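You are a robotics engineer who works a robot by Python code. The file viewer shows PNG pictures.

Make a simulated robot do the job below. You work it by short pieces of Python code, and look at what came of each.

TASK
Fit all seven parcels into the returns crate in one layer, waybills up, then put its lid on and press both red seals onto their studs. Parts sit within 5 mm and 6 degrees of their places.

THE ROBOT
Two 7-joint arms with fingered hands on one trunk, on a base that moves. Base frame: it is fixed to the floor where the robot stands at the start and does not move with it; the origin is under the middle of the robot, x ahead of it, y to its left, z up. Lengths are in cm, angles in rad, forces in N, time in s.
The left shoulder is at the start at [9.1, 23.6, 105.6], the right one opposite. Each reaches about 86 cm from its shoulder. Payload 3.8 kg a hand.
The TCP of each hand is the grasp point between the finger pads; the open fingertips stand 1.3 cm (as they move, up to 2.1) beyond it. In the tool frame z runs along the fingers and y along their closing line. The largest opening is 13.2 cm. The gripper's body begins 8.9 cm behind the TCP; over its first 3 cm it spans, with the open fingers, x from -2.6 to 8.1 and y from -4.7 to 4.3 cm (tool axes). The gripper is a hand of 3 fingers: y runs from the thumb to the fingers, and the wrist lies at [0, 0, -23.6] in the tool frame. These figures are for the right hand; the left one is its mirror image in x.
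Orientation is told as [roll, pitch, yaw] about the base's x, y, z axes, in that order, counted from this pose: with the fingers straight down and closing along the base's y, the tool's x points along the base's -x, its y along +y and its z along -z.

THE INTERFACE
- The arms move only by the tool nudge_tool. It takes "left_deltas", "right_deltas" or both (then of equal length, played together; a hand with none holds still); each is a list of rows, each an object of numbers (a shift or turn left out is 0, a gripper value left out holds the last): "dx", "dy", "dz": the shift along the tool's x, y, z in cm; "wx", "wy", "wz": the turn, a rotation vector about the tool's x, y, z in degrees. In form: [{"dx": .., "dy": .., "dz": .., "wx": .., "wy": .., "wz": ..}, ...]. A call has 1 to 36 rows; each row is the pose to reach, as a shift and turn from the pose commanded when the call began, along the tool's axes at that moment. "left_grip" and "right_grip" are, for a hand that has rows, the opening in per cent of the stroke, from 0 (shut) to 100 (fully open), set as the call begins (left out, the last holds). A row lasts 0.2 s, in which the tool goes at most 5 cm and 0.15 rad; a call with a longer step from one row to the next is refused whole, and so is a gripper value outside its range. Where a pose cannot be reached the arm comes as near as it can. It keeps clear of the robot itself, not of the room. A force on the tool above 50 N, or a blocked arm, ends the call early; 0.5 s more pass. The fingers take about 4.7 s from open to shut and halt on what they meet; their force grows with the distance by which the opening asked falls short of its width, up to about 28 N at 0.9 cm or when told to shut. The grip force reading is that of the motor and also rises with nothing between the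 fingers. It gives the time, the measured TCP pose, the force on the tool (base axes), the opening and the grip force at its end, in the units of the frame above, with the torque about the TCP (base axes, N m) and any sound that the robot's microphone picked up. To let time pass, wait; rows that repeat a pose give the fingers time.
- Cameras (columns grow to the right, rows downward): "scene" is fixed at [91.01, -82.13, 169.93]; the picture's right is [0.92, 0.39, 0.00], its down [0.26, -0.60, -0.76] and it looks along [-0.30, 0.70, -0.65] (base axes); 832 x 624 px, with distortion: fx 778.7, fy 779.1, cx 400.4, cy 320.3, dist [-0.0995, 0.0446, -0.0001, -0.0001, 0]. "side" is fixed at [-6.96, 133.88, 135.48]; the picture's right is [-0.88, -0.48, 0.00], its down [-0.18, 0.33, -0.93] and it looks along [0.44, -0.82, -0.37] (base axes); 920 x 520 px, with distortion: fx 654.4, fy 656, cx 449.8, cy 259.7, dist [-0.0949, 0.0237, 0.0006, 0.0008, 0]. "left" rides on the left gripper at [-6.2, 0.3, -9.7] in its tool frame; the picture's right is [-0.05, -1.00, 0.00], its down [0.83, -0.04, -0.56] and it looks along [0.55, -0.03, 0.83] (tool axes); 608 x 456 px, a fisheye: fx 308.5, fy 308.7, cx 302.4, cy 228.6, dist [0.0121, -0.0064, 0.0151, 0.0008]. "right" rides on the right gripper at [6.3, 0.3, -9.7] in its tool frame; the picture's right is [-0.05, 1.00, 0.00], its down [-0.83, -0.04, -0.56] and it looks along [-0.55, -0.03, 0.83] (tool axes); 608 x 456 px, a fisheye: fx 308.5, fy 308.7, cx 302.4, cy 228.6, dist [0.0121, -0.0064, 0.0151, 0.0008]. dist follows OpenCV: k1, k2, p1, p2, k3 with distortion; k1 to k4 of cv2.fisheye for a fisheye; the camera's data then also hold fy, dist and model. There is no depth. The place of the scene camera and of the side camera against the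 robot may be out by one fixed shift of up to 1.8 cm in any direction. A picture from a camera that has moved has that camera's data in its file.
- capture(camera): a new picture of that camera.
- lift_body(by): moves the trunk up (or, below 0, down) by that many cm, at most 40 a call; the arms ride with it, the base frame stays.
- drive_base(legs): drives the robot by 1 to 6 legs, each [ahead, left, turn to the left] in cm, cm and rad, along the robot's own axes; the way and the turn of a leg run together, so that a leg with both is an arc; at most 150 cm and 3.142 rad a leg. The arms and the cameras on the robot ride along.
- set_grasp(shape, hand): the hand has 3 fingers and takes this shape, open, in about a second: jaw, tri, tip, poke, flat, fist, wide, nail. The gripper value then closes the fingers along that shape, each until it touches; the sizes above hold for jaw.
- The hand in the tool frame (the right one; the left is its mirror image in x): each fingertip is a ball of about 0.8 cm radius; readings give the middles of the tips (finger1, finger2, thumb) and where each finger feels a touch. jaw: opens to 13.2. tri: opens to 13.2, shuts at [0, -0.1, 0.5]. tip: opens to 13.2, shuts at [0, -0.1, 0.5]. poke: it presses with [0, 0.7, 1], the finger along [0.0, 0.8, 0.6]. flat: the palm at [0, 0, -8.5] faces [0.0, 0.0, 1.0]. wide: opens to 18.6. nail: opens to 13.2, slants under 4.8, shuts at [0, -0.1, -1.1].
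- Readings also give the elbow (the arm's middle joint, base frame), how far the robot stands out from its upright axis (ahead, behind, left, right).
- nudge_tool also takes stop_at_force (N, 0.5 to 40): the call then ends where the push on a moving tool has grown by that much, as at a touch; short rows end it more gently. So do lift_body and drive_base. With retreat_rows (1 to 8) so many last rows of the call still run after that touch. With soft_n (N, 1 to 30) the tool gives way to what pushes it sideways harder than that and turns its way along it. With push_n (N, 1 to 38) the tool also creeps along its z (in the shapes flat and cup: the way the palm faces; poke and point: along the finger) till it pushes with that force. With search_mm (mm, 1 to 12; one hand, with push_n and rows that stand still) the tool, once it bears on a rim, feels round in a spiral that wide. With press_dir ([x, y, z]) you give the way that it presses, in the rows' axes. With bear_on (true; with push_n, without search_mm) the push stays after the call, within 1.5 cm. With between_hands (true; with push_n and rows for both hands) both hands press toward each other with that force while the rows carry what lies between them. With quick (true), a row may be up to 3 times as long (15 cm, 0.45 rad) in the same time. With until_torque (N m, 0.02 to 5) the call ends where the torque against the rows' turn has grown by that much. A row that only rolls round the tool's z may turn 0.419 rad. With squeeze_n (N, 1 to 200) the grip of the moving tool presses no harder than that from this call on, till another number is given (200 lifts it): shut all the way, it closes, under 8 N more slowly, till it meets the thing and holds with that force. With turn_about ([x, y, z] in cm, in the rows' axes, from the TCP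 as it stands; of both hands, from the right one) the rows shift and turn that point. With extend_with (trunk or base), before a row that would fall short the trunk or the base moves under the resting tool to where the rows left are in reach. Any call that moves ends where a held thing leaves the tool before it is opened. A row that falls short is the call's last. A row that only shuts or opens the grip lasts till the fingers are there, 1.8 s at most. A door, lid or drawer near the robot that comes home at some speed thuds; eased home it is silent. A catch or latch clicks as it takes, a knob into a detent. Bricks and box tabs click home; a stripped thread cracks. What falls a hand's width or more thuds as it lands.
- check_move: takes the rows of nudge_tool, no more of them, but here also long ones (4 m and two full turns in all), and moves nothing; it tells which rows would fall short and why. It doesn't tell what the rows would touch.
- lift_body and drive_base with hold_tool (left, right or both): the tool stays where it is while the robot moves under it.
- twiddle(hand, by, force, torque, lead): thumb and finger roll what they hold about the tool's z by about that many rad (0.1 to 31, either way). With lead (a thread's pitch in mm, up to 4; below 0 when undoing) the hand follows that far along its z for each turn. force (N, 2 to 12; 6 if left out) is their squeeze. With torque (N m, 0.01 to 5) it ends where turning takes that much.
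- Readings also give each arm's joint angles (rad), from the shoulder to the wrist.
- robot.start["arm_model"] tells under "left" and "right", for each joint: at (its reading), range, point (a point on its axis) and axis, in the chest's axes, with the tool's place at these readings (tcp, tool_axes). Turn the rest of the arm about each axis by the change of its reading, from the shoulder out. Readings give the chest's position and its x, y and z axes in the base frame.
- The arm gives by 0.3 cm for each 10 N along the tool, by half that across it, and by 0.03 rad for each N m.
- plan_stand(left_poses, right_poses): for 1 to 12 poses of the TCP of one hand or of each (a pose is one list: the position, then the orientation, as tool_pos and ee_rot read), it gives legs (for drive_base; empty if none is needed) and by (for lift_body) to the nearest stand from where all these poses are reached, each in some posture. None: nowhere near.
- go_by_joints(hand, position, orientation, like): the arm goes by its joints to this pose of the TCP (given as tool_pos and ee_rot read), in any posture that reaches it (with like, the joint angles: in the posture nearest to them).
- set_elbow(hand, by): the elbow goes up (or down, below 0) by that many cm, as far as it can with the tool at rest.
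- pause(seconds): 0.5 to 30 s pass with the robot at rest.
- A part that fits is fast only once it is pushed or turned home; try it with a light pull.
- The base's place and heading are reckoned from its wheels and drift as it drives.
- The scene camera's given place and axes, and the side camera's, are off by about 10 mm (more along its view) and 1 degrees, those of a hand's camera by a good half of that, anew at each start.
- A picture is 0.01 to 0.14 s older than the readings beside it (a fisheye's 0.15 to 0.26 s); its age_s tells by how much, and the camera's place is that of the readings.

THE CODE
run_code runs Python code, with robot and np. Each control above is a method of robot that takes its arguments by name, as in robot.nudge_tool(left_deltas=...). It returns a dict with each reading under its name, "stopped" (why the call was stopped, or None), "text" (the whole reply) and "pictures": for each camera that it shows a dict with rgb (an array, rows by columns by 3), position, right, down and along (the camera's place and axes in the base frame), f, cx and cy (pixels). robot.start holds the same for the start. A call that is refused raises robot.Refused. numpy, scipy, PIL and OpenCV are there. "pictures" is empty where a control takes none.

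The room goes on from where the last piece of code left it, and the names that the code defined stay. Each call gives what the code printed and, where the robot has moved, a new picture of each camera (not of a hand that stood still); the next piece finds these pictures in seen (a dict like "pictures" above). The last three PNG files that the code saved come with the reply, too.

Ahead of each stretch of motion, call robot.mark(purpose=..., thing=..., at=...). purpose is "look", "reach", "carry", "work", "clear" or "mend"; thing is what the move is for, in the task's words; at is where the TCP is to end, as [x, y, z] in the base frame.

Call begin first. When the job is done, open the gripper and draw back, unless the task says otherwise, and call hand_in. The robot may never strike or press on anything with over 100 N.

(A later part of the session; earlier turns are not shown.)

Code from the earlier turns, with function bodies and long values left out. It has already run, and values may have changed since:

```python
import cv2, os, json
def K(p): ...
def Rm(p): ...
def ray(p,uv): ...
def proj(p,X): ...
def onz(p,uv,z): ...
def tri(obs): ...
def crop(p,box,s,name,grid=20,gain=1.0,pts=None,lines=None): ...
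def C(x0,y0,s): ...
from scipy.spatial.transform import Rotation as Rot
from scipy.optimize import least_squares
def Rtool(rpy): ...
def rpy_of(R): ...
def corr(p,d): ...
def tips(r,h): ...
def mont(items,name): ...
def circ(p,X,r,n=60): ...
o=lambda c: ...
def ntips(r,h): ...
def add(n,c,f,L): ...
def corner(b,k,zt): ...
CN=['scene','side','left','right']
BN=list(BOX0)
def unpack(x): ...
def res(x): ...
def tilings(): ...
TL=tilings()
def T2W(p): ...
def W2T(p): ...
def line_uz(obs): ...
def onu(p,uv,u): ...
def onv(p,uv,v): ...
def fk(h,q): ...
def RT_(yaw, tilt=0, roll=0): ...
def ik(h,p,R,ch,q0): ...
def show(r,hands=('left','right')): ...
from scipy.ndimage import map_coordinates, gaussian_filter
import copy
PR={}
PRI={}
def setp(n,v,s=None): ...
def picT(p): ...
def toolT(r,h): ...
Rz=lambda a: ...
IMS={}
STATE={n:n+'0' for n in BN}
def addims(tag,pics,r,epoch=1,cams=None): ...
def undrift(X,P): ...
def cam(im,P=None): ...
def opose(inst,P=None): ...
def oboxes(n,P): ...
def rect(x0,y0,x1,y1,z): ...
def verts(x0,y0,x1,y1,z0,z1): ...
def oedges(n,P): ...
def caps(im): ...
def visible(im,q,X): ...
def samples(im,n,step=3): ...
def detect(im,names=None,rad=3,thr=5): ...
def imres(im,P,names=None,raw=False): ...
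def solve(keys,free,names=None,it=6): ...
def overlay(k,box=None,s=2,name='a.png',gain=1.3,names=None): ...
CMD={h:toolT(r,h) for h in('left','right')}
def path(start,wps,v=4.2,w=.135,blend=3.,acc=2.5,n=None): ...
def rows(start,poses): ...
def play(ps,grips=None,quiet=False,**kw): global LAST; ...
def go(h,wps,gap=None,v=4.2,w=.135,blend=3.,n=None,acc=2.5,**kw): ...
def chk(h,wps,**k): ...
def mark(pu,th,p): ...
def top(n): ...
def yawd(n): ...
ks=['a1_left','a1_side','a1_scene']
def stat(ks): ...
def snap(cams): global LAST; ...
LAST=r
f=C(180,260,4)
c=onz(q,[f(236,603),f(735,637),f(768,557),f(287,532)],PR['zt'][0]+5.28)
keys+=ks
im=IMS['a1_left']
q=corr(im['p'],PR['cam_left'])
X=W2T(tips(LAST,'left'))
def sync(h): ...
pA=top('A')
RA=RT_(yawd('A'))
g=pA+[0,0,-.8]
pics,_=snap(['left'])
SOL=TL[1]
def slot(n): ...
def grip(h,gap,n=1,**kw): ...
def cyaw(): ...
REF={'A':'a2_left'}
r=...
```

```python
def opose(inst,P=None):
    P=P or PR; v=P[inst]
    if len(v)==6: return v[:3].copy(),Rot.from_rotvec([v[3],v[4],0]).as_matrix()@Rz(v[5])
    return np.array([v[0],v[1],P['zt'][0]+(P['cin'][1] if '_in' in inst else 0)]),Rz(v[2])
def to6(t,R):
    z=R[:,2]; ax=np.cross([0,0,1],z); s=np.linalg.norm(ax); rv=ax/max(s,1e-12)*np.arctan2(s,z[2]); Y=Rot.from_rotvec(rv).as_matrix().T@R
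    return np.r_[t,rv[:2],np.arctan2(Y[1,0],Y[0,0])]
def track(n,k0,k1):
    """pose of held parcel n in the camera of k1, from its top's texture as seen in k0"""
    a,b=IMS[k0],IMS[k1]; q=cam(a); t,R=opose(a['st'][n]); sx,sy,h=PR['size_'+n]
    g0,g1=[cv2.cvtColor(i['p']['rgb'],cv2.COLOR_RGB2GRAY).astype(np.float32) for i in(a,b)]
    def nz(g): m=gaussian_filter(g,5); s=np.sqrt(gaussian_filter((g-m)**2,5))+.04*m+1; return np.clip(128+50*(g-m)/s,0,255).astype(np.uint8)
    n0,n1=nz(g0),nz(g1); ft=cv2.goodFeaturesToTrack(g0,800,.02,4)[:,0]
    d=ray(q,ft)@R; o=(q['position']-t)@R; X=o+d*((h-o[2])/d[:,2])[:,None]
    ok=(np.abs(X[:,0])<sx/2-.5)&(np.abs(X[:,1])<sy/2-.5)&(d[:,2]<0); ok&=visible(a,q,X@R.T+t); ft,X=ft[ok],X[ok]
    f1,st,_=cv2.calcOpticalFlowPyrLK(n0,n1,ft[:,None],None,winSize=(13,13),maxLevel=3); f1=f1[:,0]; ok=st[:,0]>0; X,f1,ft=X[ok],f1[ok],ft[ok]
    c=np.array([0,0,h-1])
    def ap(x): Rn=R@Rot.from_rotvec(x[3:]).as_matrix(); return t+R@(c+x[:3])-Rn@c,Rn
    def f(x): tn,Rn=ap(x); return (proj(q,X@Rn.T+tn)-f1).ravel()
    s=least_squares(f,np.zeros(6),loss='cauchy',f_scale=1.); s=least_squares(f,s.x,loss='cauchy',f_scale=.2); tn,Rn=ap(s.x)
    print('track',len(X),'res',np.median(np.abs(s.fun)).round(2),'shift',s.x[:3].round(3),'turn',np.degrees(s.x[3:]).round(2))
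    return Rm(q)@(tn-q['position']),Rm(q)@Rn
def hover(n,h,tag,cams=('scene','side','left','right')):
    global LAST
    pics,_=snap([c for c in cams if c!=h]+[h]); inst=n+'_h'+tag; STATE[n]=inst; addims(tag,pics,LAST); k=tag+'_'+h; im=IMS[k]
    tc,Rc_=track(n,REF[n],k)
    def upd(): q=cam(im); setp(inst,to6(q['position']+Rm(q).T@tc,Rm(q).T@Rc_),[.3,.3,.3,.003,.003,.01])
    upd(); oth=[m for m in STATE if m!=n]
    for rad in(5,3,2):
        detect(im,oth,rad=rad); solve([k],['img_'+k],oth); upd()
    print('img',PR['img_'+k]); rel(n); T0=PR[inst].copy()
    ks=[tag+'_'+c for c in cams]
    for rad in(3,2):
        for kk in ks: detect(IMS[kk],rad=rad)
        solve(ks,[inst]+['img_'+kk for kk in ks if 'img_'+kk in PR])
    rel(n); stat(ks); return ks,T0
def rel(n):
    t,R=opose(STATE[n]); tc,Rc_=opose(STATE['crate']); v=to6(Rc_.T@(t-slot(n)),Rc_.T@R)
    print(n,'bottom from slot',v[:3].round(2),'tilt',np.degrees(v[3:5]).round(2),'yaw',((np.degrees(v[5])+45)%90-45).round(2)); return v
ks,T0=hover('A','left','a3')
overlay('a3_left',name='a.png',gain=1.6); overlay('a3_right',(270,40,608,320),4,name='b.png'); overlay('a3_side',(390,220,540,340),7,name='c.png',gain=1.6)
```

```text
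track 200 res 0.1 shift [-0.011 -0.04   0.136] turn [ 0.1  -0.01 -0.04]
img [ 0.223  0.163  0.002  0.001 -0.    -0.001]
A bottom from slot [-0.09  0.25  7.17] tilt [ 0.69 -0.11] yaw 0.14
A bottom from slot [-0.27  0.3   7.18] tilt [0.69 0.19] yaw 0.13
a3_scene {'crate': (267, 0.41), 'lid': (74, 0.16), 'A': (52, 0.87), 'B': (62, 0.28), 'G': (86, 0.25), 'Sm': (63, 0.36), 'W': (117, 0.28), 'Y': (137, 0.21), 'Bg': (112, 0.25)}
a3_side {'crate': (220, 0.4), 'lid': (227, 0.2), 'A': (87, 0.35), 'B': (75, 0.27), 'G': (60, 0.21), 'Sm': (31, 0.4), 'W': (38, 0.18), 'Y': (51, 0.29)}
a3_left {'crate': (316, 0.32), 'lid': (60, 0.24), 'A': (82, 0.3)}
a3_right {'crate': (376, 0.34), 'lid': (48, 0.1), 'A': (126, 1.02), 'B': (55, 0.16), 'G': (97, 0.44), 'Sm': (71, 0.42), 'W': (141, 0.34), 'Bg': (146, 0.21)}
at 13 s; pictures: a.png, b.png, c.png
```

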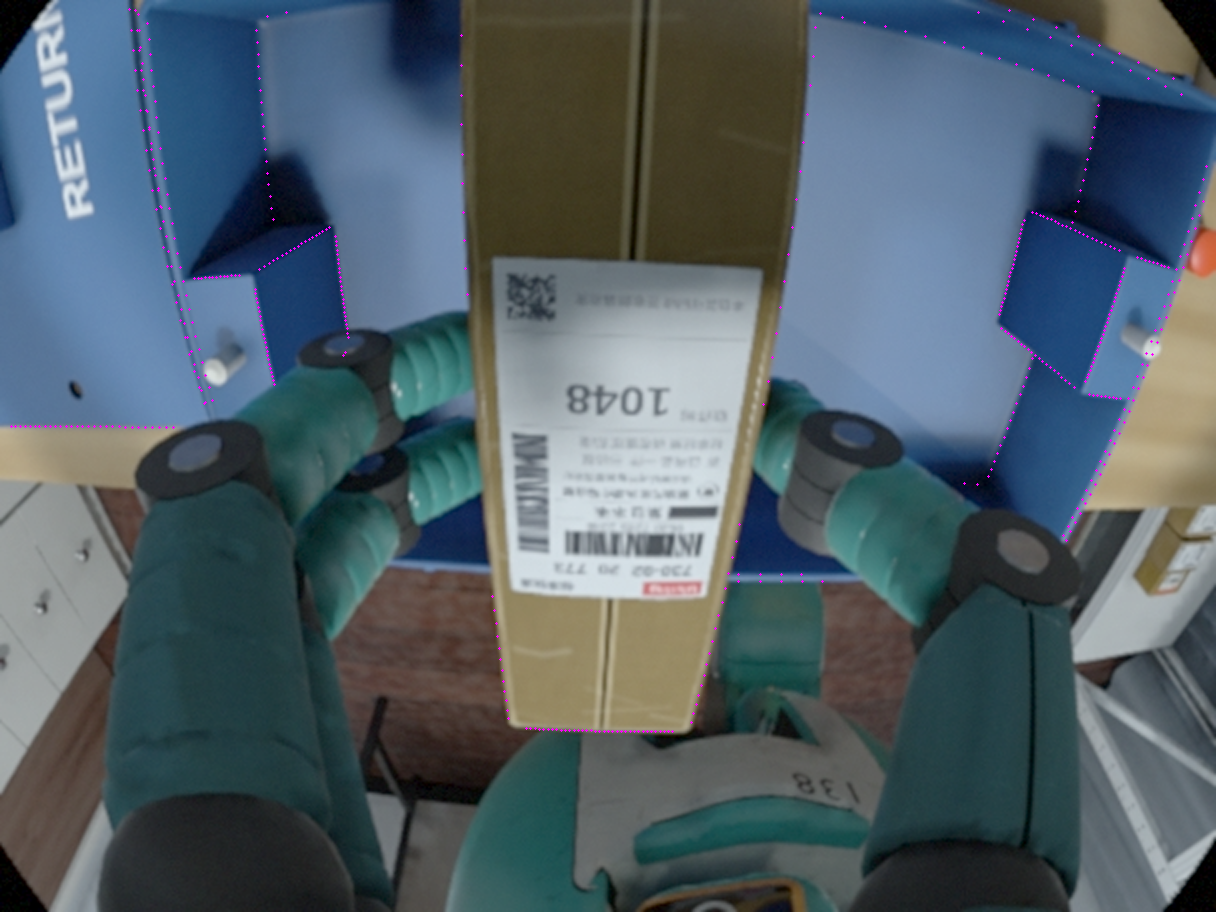

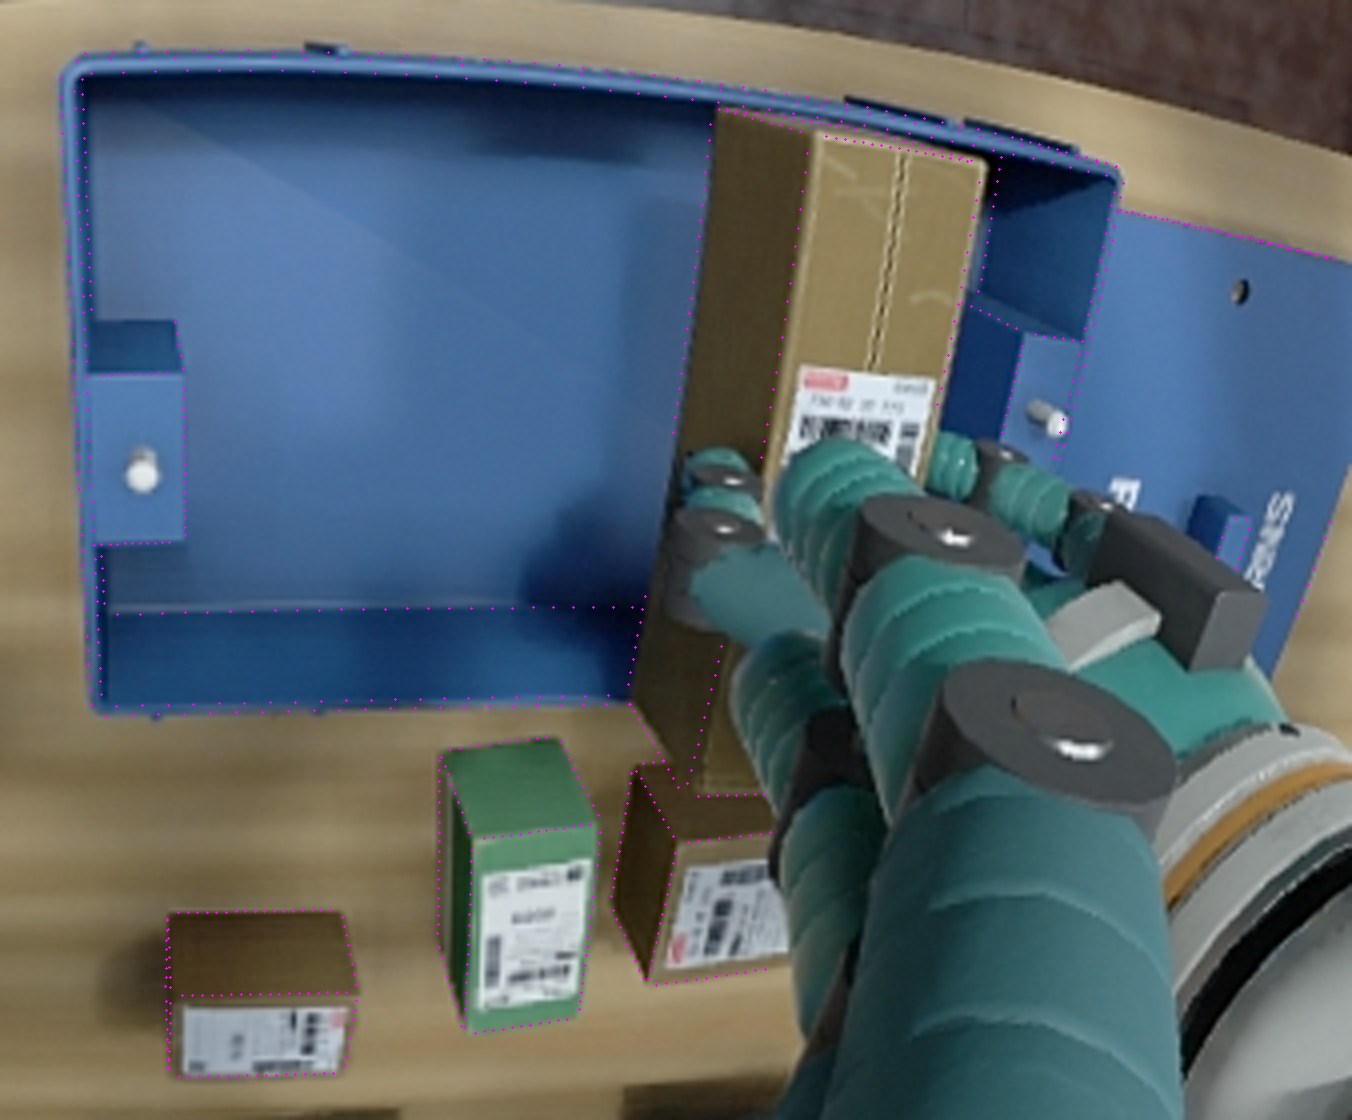

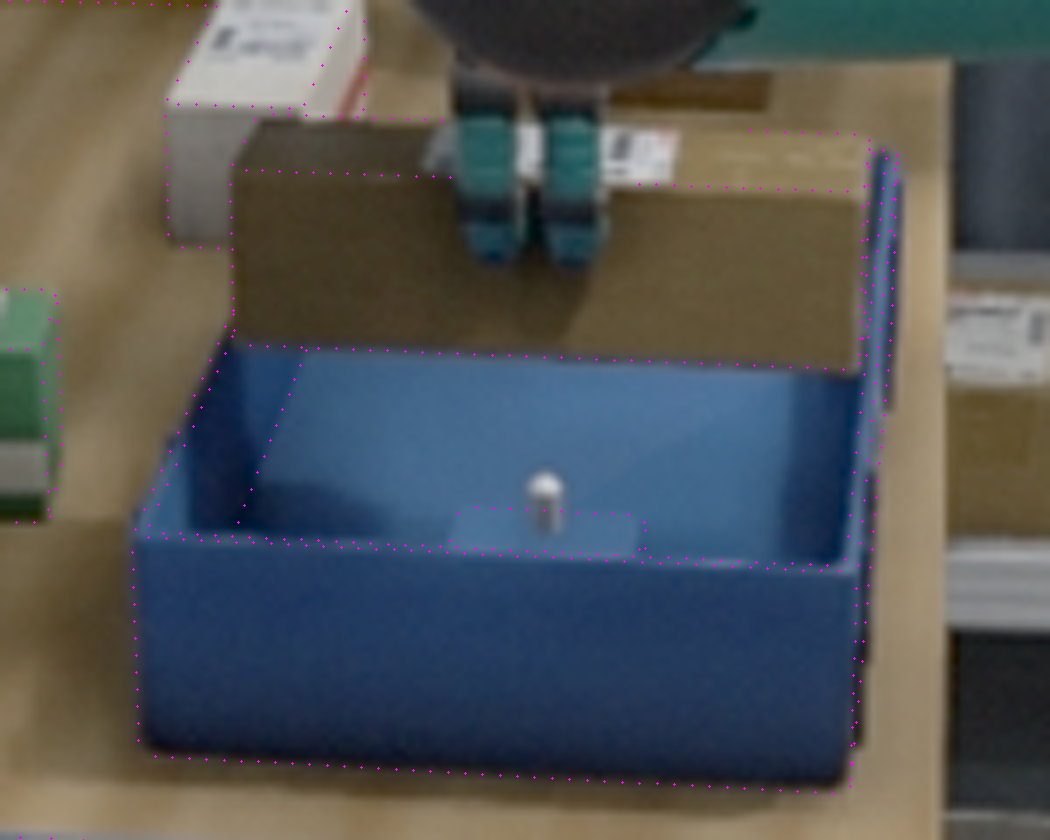

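```python
_detect0=detect
def detect(im,names=None,rad=3,thr=5):
    _detect0(im,names,rad,thr)
    if 'crate' in im['obs'] and (not names or 'crate' in names):
        I,Sx,uv,nr,wt=im['obs']['crate']; wt[(I>=4)&(I<12)]*=.15
for n in PR:
    if n.startswith('img_'): PRI[n][1][:]=[.13]*3+[.004]*3
_addims0=addims
def addims(tag,pics,r,epoch=1,cams=None):
    _addims0(tag,pics,r,epoch,cams)
    for c in pics:
        if 'img_'+tag+'_'+c in PRI: PRI['img_'+tag+'_'+c][1][:]=[.13]*3+[.004]*3
keys+=['a2_left']+ks
def ba(keys,rads=(3,2.5,2),it=8):
    used={'zt','cin','handle','drift'}|{'cam_'+c for c in CN}|{'size_'+n for n in BN}|{'img_'+k for k in keys}|{v for k in keys for v in IMS[k]['st'].values()}
    free=[n for n in PR if n in used]
    for rad in rads:
        for k in keys: detect(IMS[k],rad=rad)
        s=solve(keys,free,it=it)
    return free
PRI[STATE['A']][1][3:5]=.01
free=ba(keys)
for n in free: print(n,PR[n])
rel('A'); stat(ks)
overlay('a3_left',name='a.png',gain=1.6); overlay('a3_right',(270,40,608,320),4,name='b.png')
```

```text
cam_scene [ 0.648  0.649 -0.437 -0.003  0.012  0.002]
cam_side [ 0.966  0.028 -0.274 -0.005 -0.002 -0.007]
cam_left [-0.152  0.503  0.145 -0.005  0.006 -0.004]
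cam_right [-0.242  0.859 -0.093  0.005 -0.007 -0.001]
drift [ 0.199 -0.067  0.003]
zt [78.055]
size_crate [19.198 32.202  6.533]
crate0 [52.405  2.821 -0.015]
size_lid [33.046 20.059  0.384]
lid0 [61.43  34.277  0.005]
size_A [17.76   4.826  5.314]
A0 [62.896 49.366  0.004]
size_B [ 7.432 10.002  5.175]
B0 [72.407 12.943  0.062]
size_G [10.01   4.742  5.64 ]
G0 [72.68   2.308  0.102]
size_Sm [4.773 7.277 4.866]
Sm0 [78.081 -7.68  -0.043]
size_W [ 4.77  15.175  5.242]
W0 [ 65.178 -26.346  -0.011]
size_Y [12.501  4.735  5.55 ]
Y0 [ 74.961 -47.589   0.   ]
size_Bg [ 7.448 15.218  5.459]
Bg0 [ 51.329 -42.058   0.007]
cin [ 0.374  0.441  2.488 13.141  1.308]
handle [10.647  1.686  2.322]
img_s_right [0.016 0.086 0.062 0.001 0.001 0.001]
img_s_left [ 0.003 -0.076  0.059  0.004 -0.     0.   ]
img_d_right [-0.01  -0.058  0.007  0.001 -0.    -0.   ]
img_d_left [-0.04  -0.117  0.113  0.003 -0.001 -0.001]
img_a1_left [-0.119 -0.042 -0.115  0.001 -0.001  0.002]
A1 [70.829 53.346  0.014]
img_a2_left [-0.084  0.049 -0.044 -0.003 -0.001 -0.001]
img_a3_right [ 0.125 -0.074 -0.061  0.002  0.001 -0.   ]
img_a3_left [ 0.159  0.234  0.003 -0.004  0.     0.   ]
A_ha3 [52.176  5.826 85.677  0.011  0.001 -0.011]
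A bottom from slot [-0.27  0.4   7.18] tilt [0.63 0.07] yaw 0.22
a3_scene {'crate': (259, 0.46), 'lid': (75, 0.16), 'A': (50, 1.04), 'B': (62, 0.26), 'G': (87, 0.26), 'Sm': (63, 0.4), 'W': (117, 0.27), 'Y': (137, 0.2), 'Bg': (118, 0.25)}
a3_side {'crate': (220, 0.46), 'lid': (226, 0.18), 'A': (86, 0.27), 'B': (75, 0.27), 'G': (59, 0.22), 'Sm': (32, 0.38), 'W': (38, 0.18), 'Y': (51, 0.29)}
a3_left {'crate': (309, 0.27), 'lid': (55, 0.31), 'A': (83, 0.29)}
a3_right {'crate': (376, 0.33), 'lid': (51, 0.16), 'A': (130, 0.24), 'B': (57, 0.16), 'G': (99, 0.44), 'Sm': (70, 0.37), 'W': (141, 0.3), 'Bg': (147, 0.22)}
at 13 s; pictures: a.png, b.png
```

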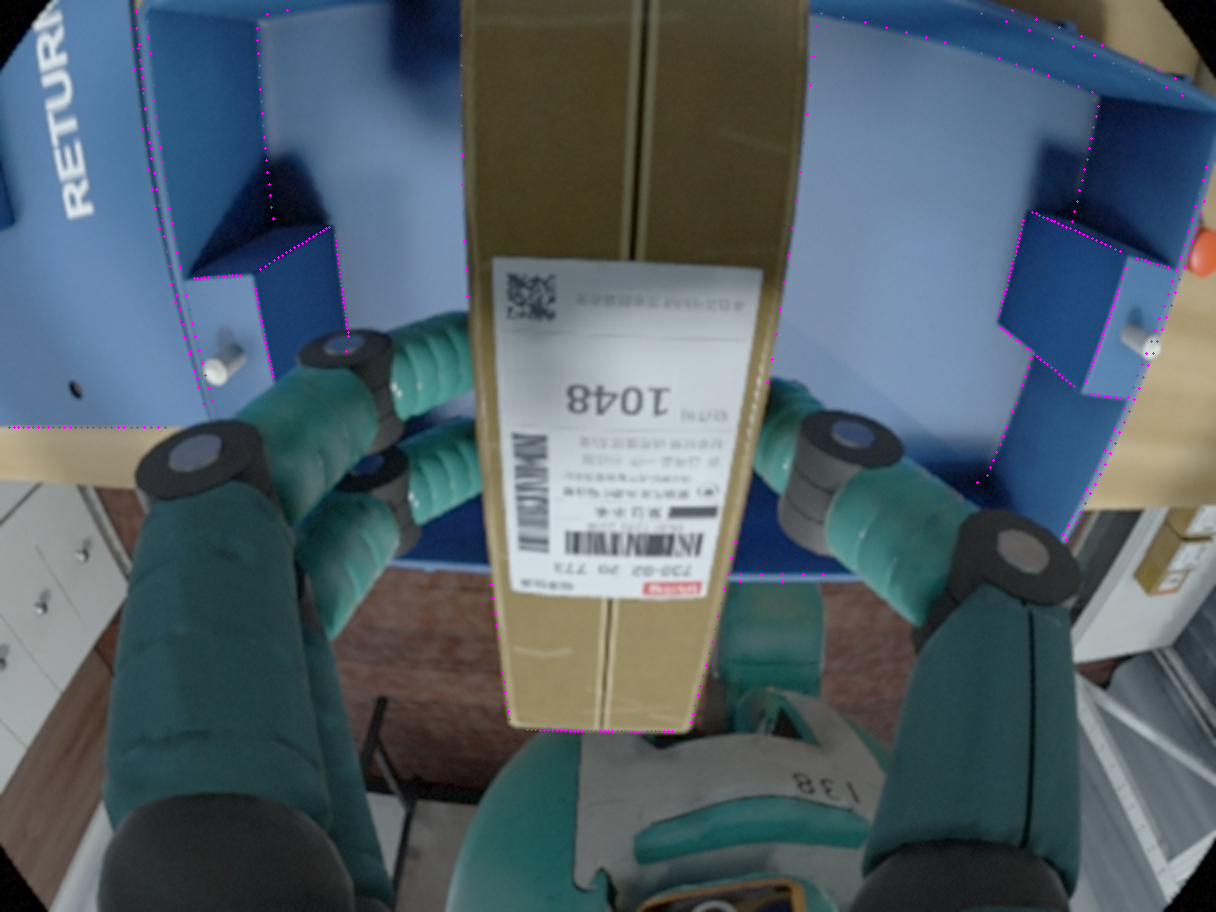

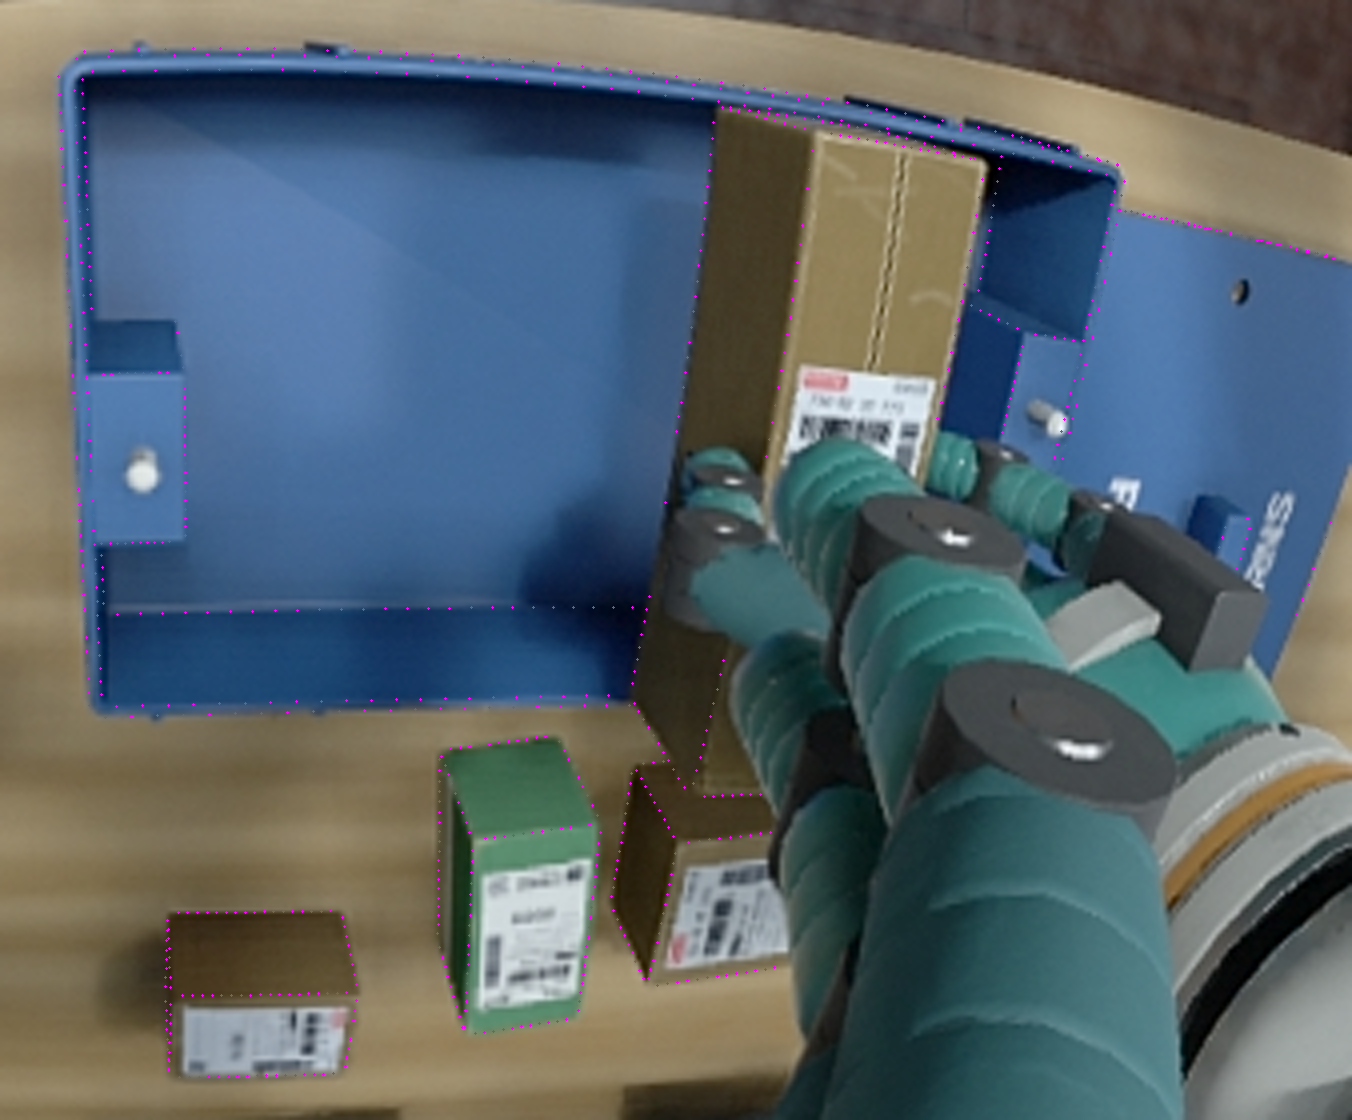

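```python
def aim(n,h,dz,off=(0,0),ft=1.):
    t,R=opose(STATE[n]); v=to6(t,R); cy=PR[STATE['crate']][2]; yaw=cy+np.round((v[5]-cy)/(np.pi/2))*np.pi/2
    Rg=Rot.from_rotvec([v[3]*(1-ft),v[4]*(1-ft),0]).as_matrix()@Rz(yaw); dR=Rg@R.T
    return slot(n)+[off[0],off[1],dz]+dR@(CMD[h][0]-t),dR@CMD[h][1]
PRE=(toolT(LAST,'left'),opose(STATE['A']))
w1=aim('A','left',6.7,(-.02,.04),.7); w2=aim('A','left',0.0,(-.02,.04),.7)
mark('carry','the long brown parcel',w2[0])
r=play({'left':[w1]+path(w1,[w2],v=1.,acc=3)},stop_at_force=4)
def carried(n,h,tag):
    (t0,R0_),(t,R)=PRE; t1,R1=toolT(LAST,h); dR=R1@R0_.T; STATE[n]=n+'_h'+tag; setp(STATE[n],to6(t1+dR@(t-t0),dR@R),[.3,.3,.3,.01,.01,.02]); rel(n)
carried('A','left','a4')
ks,T0=hover('A','left','a4')
overlay('a4_left',name='a.png',gain=1.6); overlay('a4_right',(270,40,608,320),4,name='b.png')
```

```text
t 16.6 stopped: stopped in row 10 (left hand): the force on the tool changed by as much as was asked; the commanded pose now lies on the row's line, as far along as the tool got
left T [52.61  5.19 82.93] rpy [-0.46  0.   -1.38] F [-0.9  0.6 -1.4] tq [0.0, 0.0, -0.01] gap 4.46 gf 14.2
   tips [[-1.22, 2.92, 0.44], [1.26, 2.98, 0.52], [0.03, -2.97, 0.44]] q [1.803, 0.944, -1.119, 2.107, -1.587, 1.656, -0.047] elbow [ 49.  35. 104.]
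   extra {'left_touch': [[-1.18, 2.57, 0.48], [1.12, 2.49, 0.53], [0.01, -2.31, 0.42]], "left joints allow a turn about the tool's z of": [2.967, -2.967], 'stopped in row 10 (left hand)': "the force on the tool changed by as much as was asked; the commanded pose now lies on the row's line, as far along as the tool got"}
   err [-0.14  0.04  0.07] [-0.02  0.05 -0.34]
A bottom from slot [0.09 0.15 0.19] tilt [0.11 0.07] yaw -0.18
track 201 res 0.07 shift [-0.019 -0.049  0.132] turn [ 0.21  0.09 -0.05]
img [ 0.124 -0.058  0.024  0.002 -0.003 -0.003]
A bottom from slot [ 0.29 -0.27  0.1 ] tilt [ 0.1  -0.05] yaw -0.36
A bottom from slot [ 0.05 -0.3   0.06] tilt [0.04 0.05] yaw -0.3
a4_scene {'crate': (234, 0.4), 'lid': (88, 0.19), 'A': (49, 0.38), 'B': (63, 0.25), 'G': (87, 0.25), 'Sm': (63, 0.38), 'W': (117, 0.3), 'Y': (137, 0.21), 'Bg': (119, 0.25)}
a4_side {'crate': (235, 0.42), 'lid': (226, 0.18), 'A': (61, 0.43), 'B': (75, 0.24), 'G': (60, 0.24), 'Sm': (31, 0.39), 'W': (28, 0.17), 'Y': (53, 0.25)}
a4_left {'crate': (218, 0.21), 'lid': (6, 0.22), 'A': (84, 0.39)}
a4_right {'crate': (403, 0.3), 'lid': (54, 0.15), 'A': (119, 0.23), 'B': (57, 0.2), 'G': (97, 0.45), 'Sm': (73, 0.34), 'W': (144, 0.28), 'Bg': (146, 0.25)}
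at 17 s; pictures: scene, left, side, a.png, b.png
```

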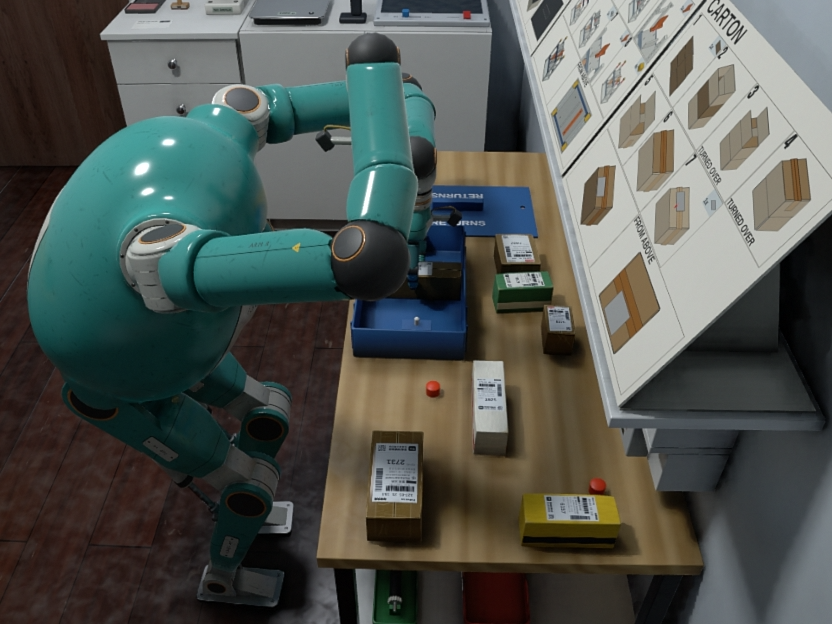

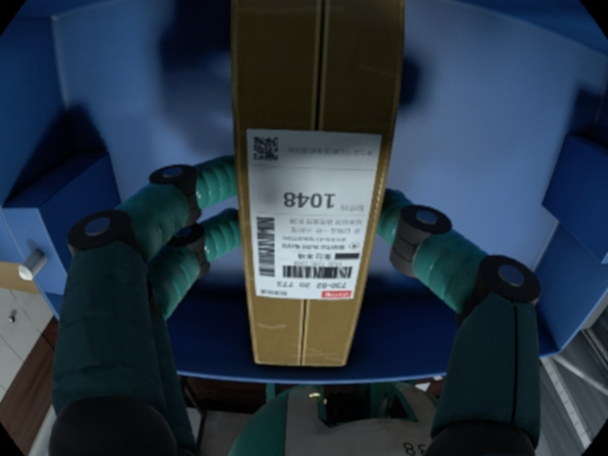

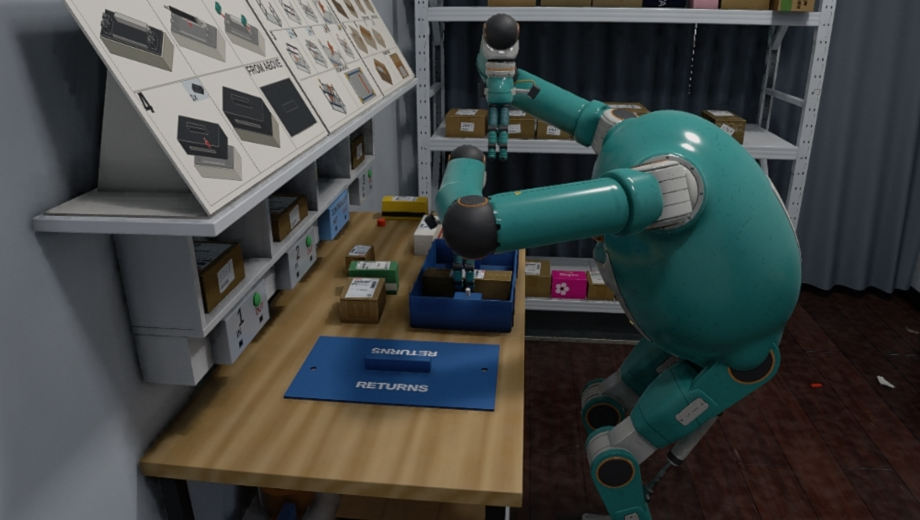

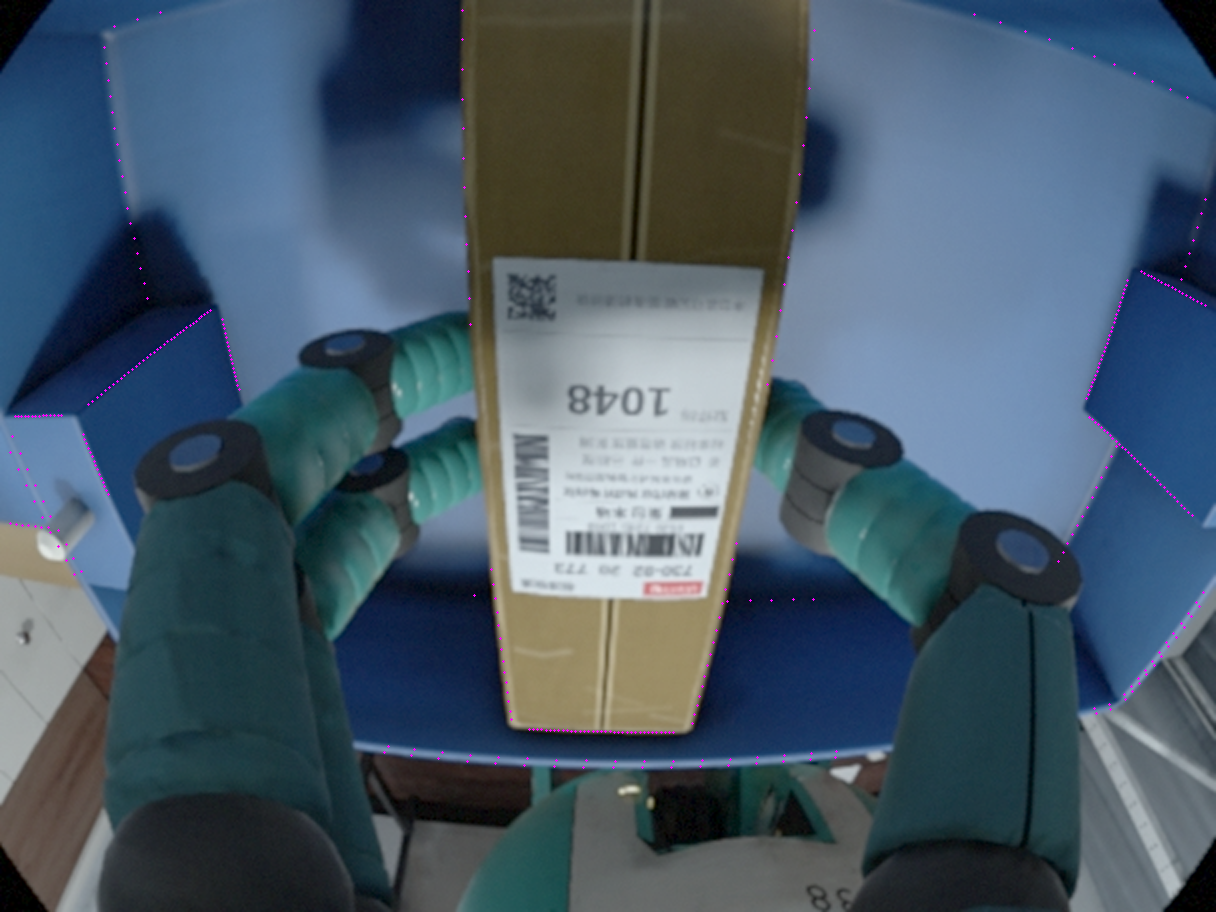

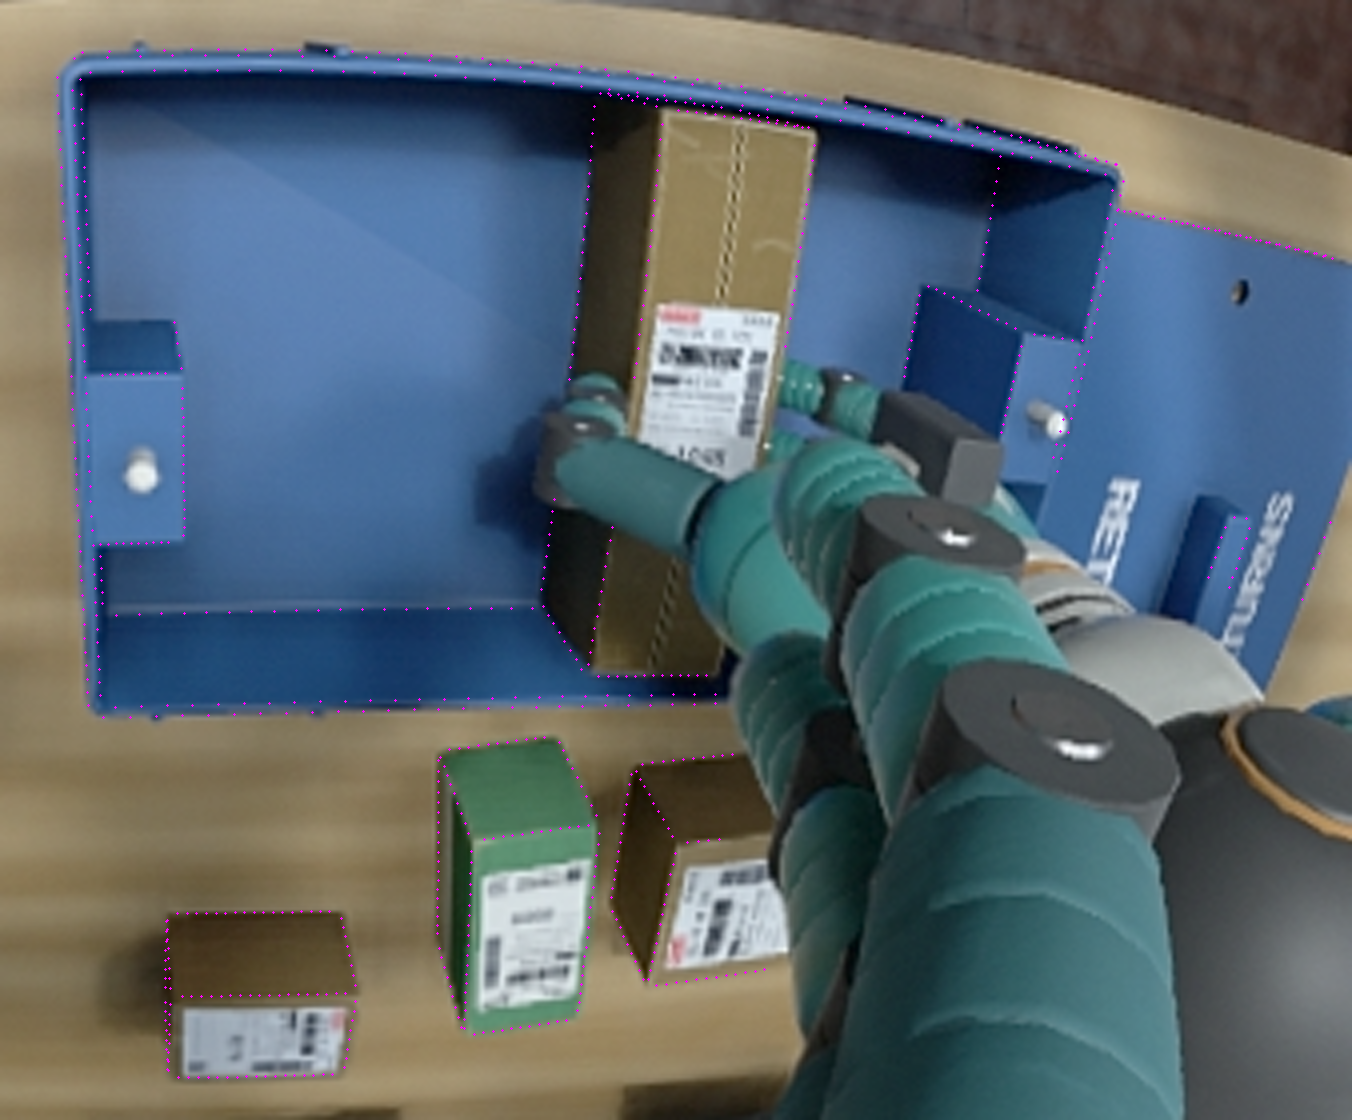

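```python
keys+=ks
PRI[STATE['A']][1][3:5]=.01
free=ba(keys,rads=(3,2),it=6)
for n in ['cam_left','cam_right','img_a3_left','img_a4_left','size_crate','cin','zt']: print(n,PR[n])
v=rel('A')
PRE=(toolT(LAST,'left'),opose(STATE['A']))
w=aim('A','left',v[2]+.03,(v[0],0),0)
r=play({'left':path(CMD['left'],[w],n=2)})
carried('A','left','a5')
ks,T0=hover('A','left','a5')
```

```text
cam_left [-0.135  0.512  0.136 -0.005  0.007 -0.005]
cam_right [-0.241  0.857 -0.077  0.006 -0.007 -0.001]
img_a3_left [ 0.133  0.25  -0.004 -0.005  0.001  0.001]
img_a4_left [ 0.098 -0.057  0.02   0.002 -0.002 -0.003]
size_crate [19.194 32.19   6.534]
cin [ 0.377  0.443  2.484 13.134  1.311]
zt [78.061]
A bottom from slot [ 0.05 -0.31  0.04] tilt [-0.12  0.21] yaw -0.26
t 17.3 stopped: None
left T [52.54  5.53 83.08] rpy [-0.63 -0.06 -0.92] F [ 0.7 -1.1 -1.9] tq [0.0, 0.02, -0.01] gap 4.46 gf 14.3
   tips [[-1.22, 2.92, 0.44], [1.26, 2.98, 0.52], [0.03, -2.97, 0.44]] q [1.801, 0.953, -1.115, 2.11, -1.585, 1.656, -0.044] elbow [ 49.  35. 104.]
   extra {'left_touch': [[-1.19, 2.48, 0.45], [1.16, 2.47, 0.48], [-0.04, -2.42, 0.44]], "left joints allow a turn about the tool's z of": [2.967, -2.967]}
   err [-0.07  0.03  0.12] [-0.17 -0.05  0.2 ]
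A bottom from slot [-0.02  0.02  0.19] tilt [-0.3   0.16] yaw 0.2
track 201 res 0.07 shift [-0.02 -0.05  0.13] turn [ 0.16  0.04 -0.04]
img [ 0.095 -0.107 -0.089  0.001 -0.001 -0.008]
A bottom from slot [ 0.28 -0.13  0.12] tilt [-0.01 -0.11] yaw -0.08
A bottom from slot [ 0.05 -0.15  0.11] tilt [-0.11 -0.11] yaw -0.01
a5_scene {'crate': (242, 0.42), 'lid': (89, 0.19), 'A': (52, 0.23), 'B': (63, 0.25), 'G': (87, 0.25), 'Sm': (61, 0.41), 'W': (118, 0.28), 'Y': (136, 0.21), 'Bg': (117, 0.24)}
a5_side {'crate': (233, 0.43), 'lid': (226, 0.17), 'A': (62, 0.5), 'B': (74, 0.27), 'G': (59, 0.26), 'Sm': (32, 0.4), 'W': (27, 0.15), 'Y': (53, 0.25)}
a5_left {'crate': (217, 0.26), 'lid': (6, 0.24), 'A': (85, 0.24)}
a5_right {'crate': (400, 0.31), 'lid': (52, 0.15), 'A': (124, 0.31), 'B': (59, 0.19), 'G': (96, 0.42), 'Sm': (72, 0.32), 'W': (144, 0.26), 'Bg': (146, 0.25)}
at 17 s; pictures: scene, side
```

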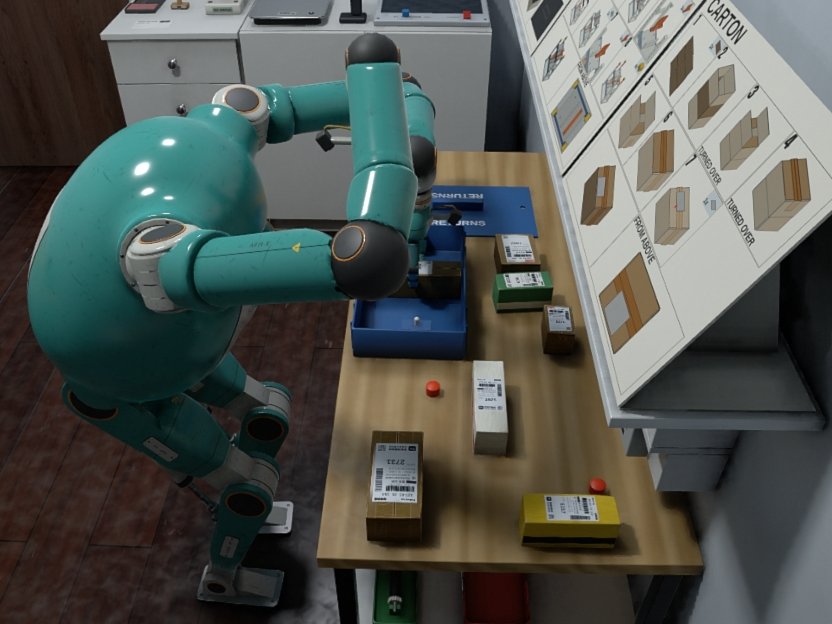

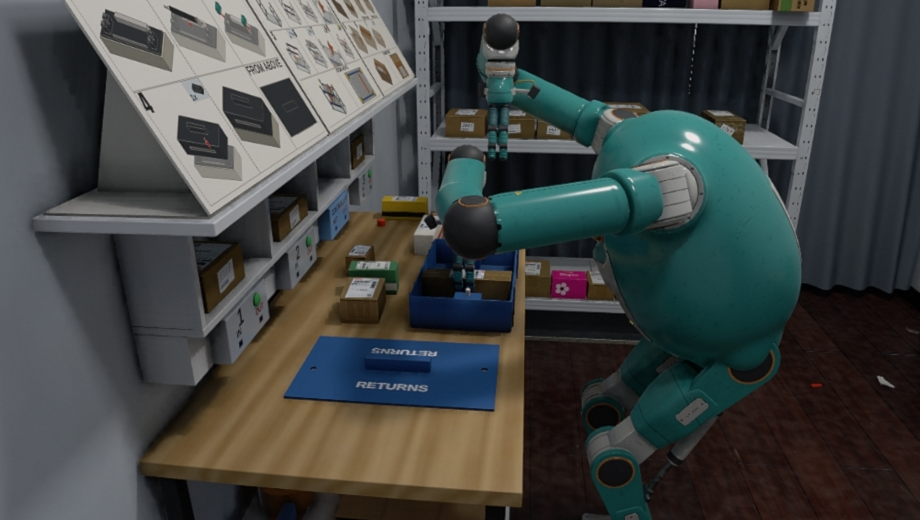

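```python
sv=copy.deepcopy(PR); st=STATE['A']
for tg in('a3','a4','a5'):
    STATE['A']='A_h'+tg; kk=[tg+'_'+c for c in('scene','side','right')]
    s_=solve(kk,[STATE['A'],'img_'+tg+'_right'],it=10); rel('A'); print(s_[STATE['A']],PR['img_'+tg+'_right'])
PR.update(sv); STATE['A']=st
r=play({'left':[(CMD['left'][0]+[0,.13,-.08],CMD['left'][1])]},quiet=True)
mark('clear','the long brown parcel',CMD['left'][0]+[0,0,5])
r=grip('left',6.2)
STATE['A']='A_in'; setp('A_in',np.r_[slot('A')[:2],PR['crate0'][2]],[1,1,.1])
pB=top('B'); RB=RT_(90+yawd('B')); c0=CMD['left']
wp=[(c0[0]+[0,0,4.6],c0[1]),([57,8,89],RT_(35)),([65,12.3,87],RB),([68,pB[1]-.25,85.5],RB)]
chk('left',wp,blend=1.5)
mark('reach','the medium brown parcel',pB)
r=go('left',wp,gap=9.6,blend=1.5)
def look(tag,cams,objs=(),rads=(5,3,2)):
    pics,_=snap(cams); addims(tag,pics,LAST); ks=[tag+'_'+c for c in cams]
    for rad in rads:
        for k in ks: detect(IMS[k],rad=rad)
        solve(ks,[STATE[n] for n in objs]+['img_'+k for k in ks if 'img_'+k in PR],it=8)
    for k in ks:
        if 'img_'+k in PR: print(k,PR['img_'+k])
    for n in objs: print(n,PR[STATE[n]])
    stat(ks); return ks
ks=look('b1',['scene','side','right','left'],['A','B']); rel('A'); overlay('b1_left',name='a.png')
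```

```text
A bottom from slot [-0.27  0.46  7.17] tilt [ 0.5  -0.04] yaw 0.15
[0.024 0.031 0.025 0.006 0.004 0.003] [ 0.107 -0.034 -0.027  0.001  0.001 -0.   ]
A bottom from slot [ 0.07 -0.29  0.  ] tilt [-0.03  0.12] yaw -0.28
[0.033 0.032 0.031 0.006 0.004 0.003] [ 0.106 -0.038 -0.036  0.001  0.001 -0.   ]
A bottom from slot [ 0.07 -0.14  0.07] tilt [-0.08 -0.13] yaw 0.02
[0.032 0.028 0.031 0.003 0.003 0.003] [ 0.109 -0.041 -0.033  0.001  0.001 -0.   ]
t 18.8 stopped: None
left T [52.67  5.62 82.98] rpy [-0.52 -0.06 -0.92] F [-0.2  0.4  0.2] tq [-0.04, -0.03, -0.03] gap 6.14 gf 0.0
   tips [[-1.25, 3.89, 0.52], [1.2, 3.98, 0.45], [-0.01, -3.98, 0.47]] q [1.799, 0.956, -1.115, 2.112, -1.585, 1.655, -0.045] elbow [ 49.  35. 104.]
   extra {'left_mean force': [0.03, 0.09, -0.04], 'right_mean force': [0.12, 0.0, -0.02], "left joints allow a turn about the tool's z of": [2.967, -2.967]}
   err [ 0.06 -0.01  0.1 ] [-0.06 -0.06  0.2 ]
16 every row is in reach
left fingertips at the last pose, as now bent (base frame): [[54.4, 36.2, 85.1], [55.4, 34.0, 85.1], [62.1, 38.5, 85.2]]
t 22.5 stopped: None
left T [67.8  12.8  85.63] rpy [ 0.46  0.06 93.51] F [-1.2  0.2  4.7] tq [-0.08, 0.29, -0.04] gap 9.42 gf 0.1
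   tips [[-1.19, 5.86, 0.44], [1.19, 5.87, 0.54], [0.06, -5.66, 0.4]] q [1.876, 0.986, -1.131, 1.536, -1.56, 1.677, 1.026] elbow [ 49.  35. 106.]
   extra {'left_touch': [[-1.28, 5.88, 1.11], [1.3, 6.02, 1.23], None], "left joints allow a turn about the tool's z of": [4.014, -1.92]}
   err [-0.2   0.09  0.13] [-0.09  0.45 -0.08]
b1_right [ 0.092 -0.041  0.074 -0.001  0.002 -0.001]
b1_left [ 0.156 -0.124  0.095 -0.003  0.002  0.001]
A [52.516  5.481 -0.005]
B [72.377 12.925  0.063]
b1_scene {'crate': (273, 0.37), 'lid': (62, 0.17), 'A': (62, 0.19), 'B': (57, 0.32), 'G': (85, 0.26), 'Sm': (60, 0.37), 'W': (117, 0.25), 'Y': (137, 0.2), 'Bg': (118, 0.25)}
b1_side {'crate': (256, 0.46), 'lid': (226, 0.16), 'A': (85, 0.3), 'B': (66, 0.39), 'G': (49, 0.24), 'Sm': (12, 0.22), 'W': (17, 0.16), 'Y': (2, 0.54)}
b1_right {'crate': (412, 0.27), 'lid': (95, 0.11), 'A': (151, 0.28), 'B': (59, 0.21), 'G': (97, 0.45), 'Sm': (73, 0.33), 'W': (143, 0.29), 'Bg': (146, 0.26)}
b1_left {'crate': (191, 0.36), 'A': (29, 0.33), 'B': (149, 0.82), 'G': (150, 0.68), 'Sm': (86, 0.53), 'W': (35, 0.25)}
A bottom from slot [0.09 0.05 0.  ] tilt [0. 0.] yaw 0.59
at 22 s; pictures: scene, left, side, a.png
```

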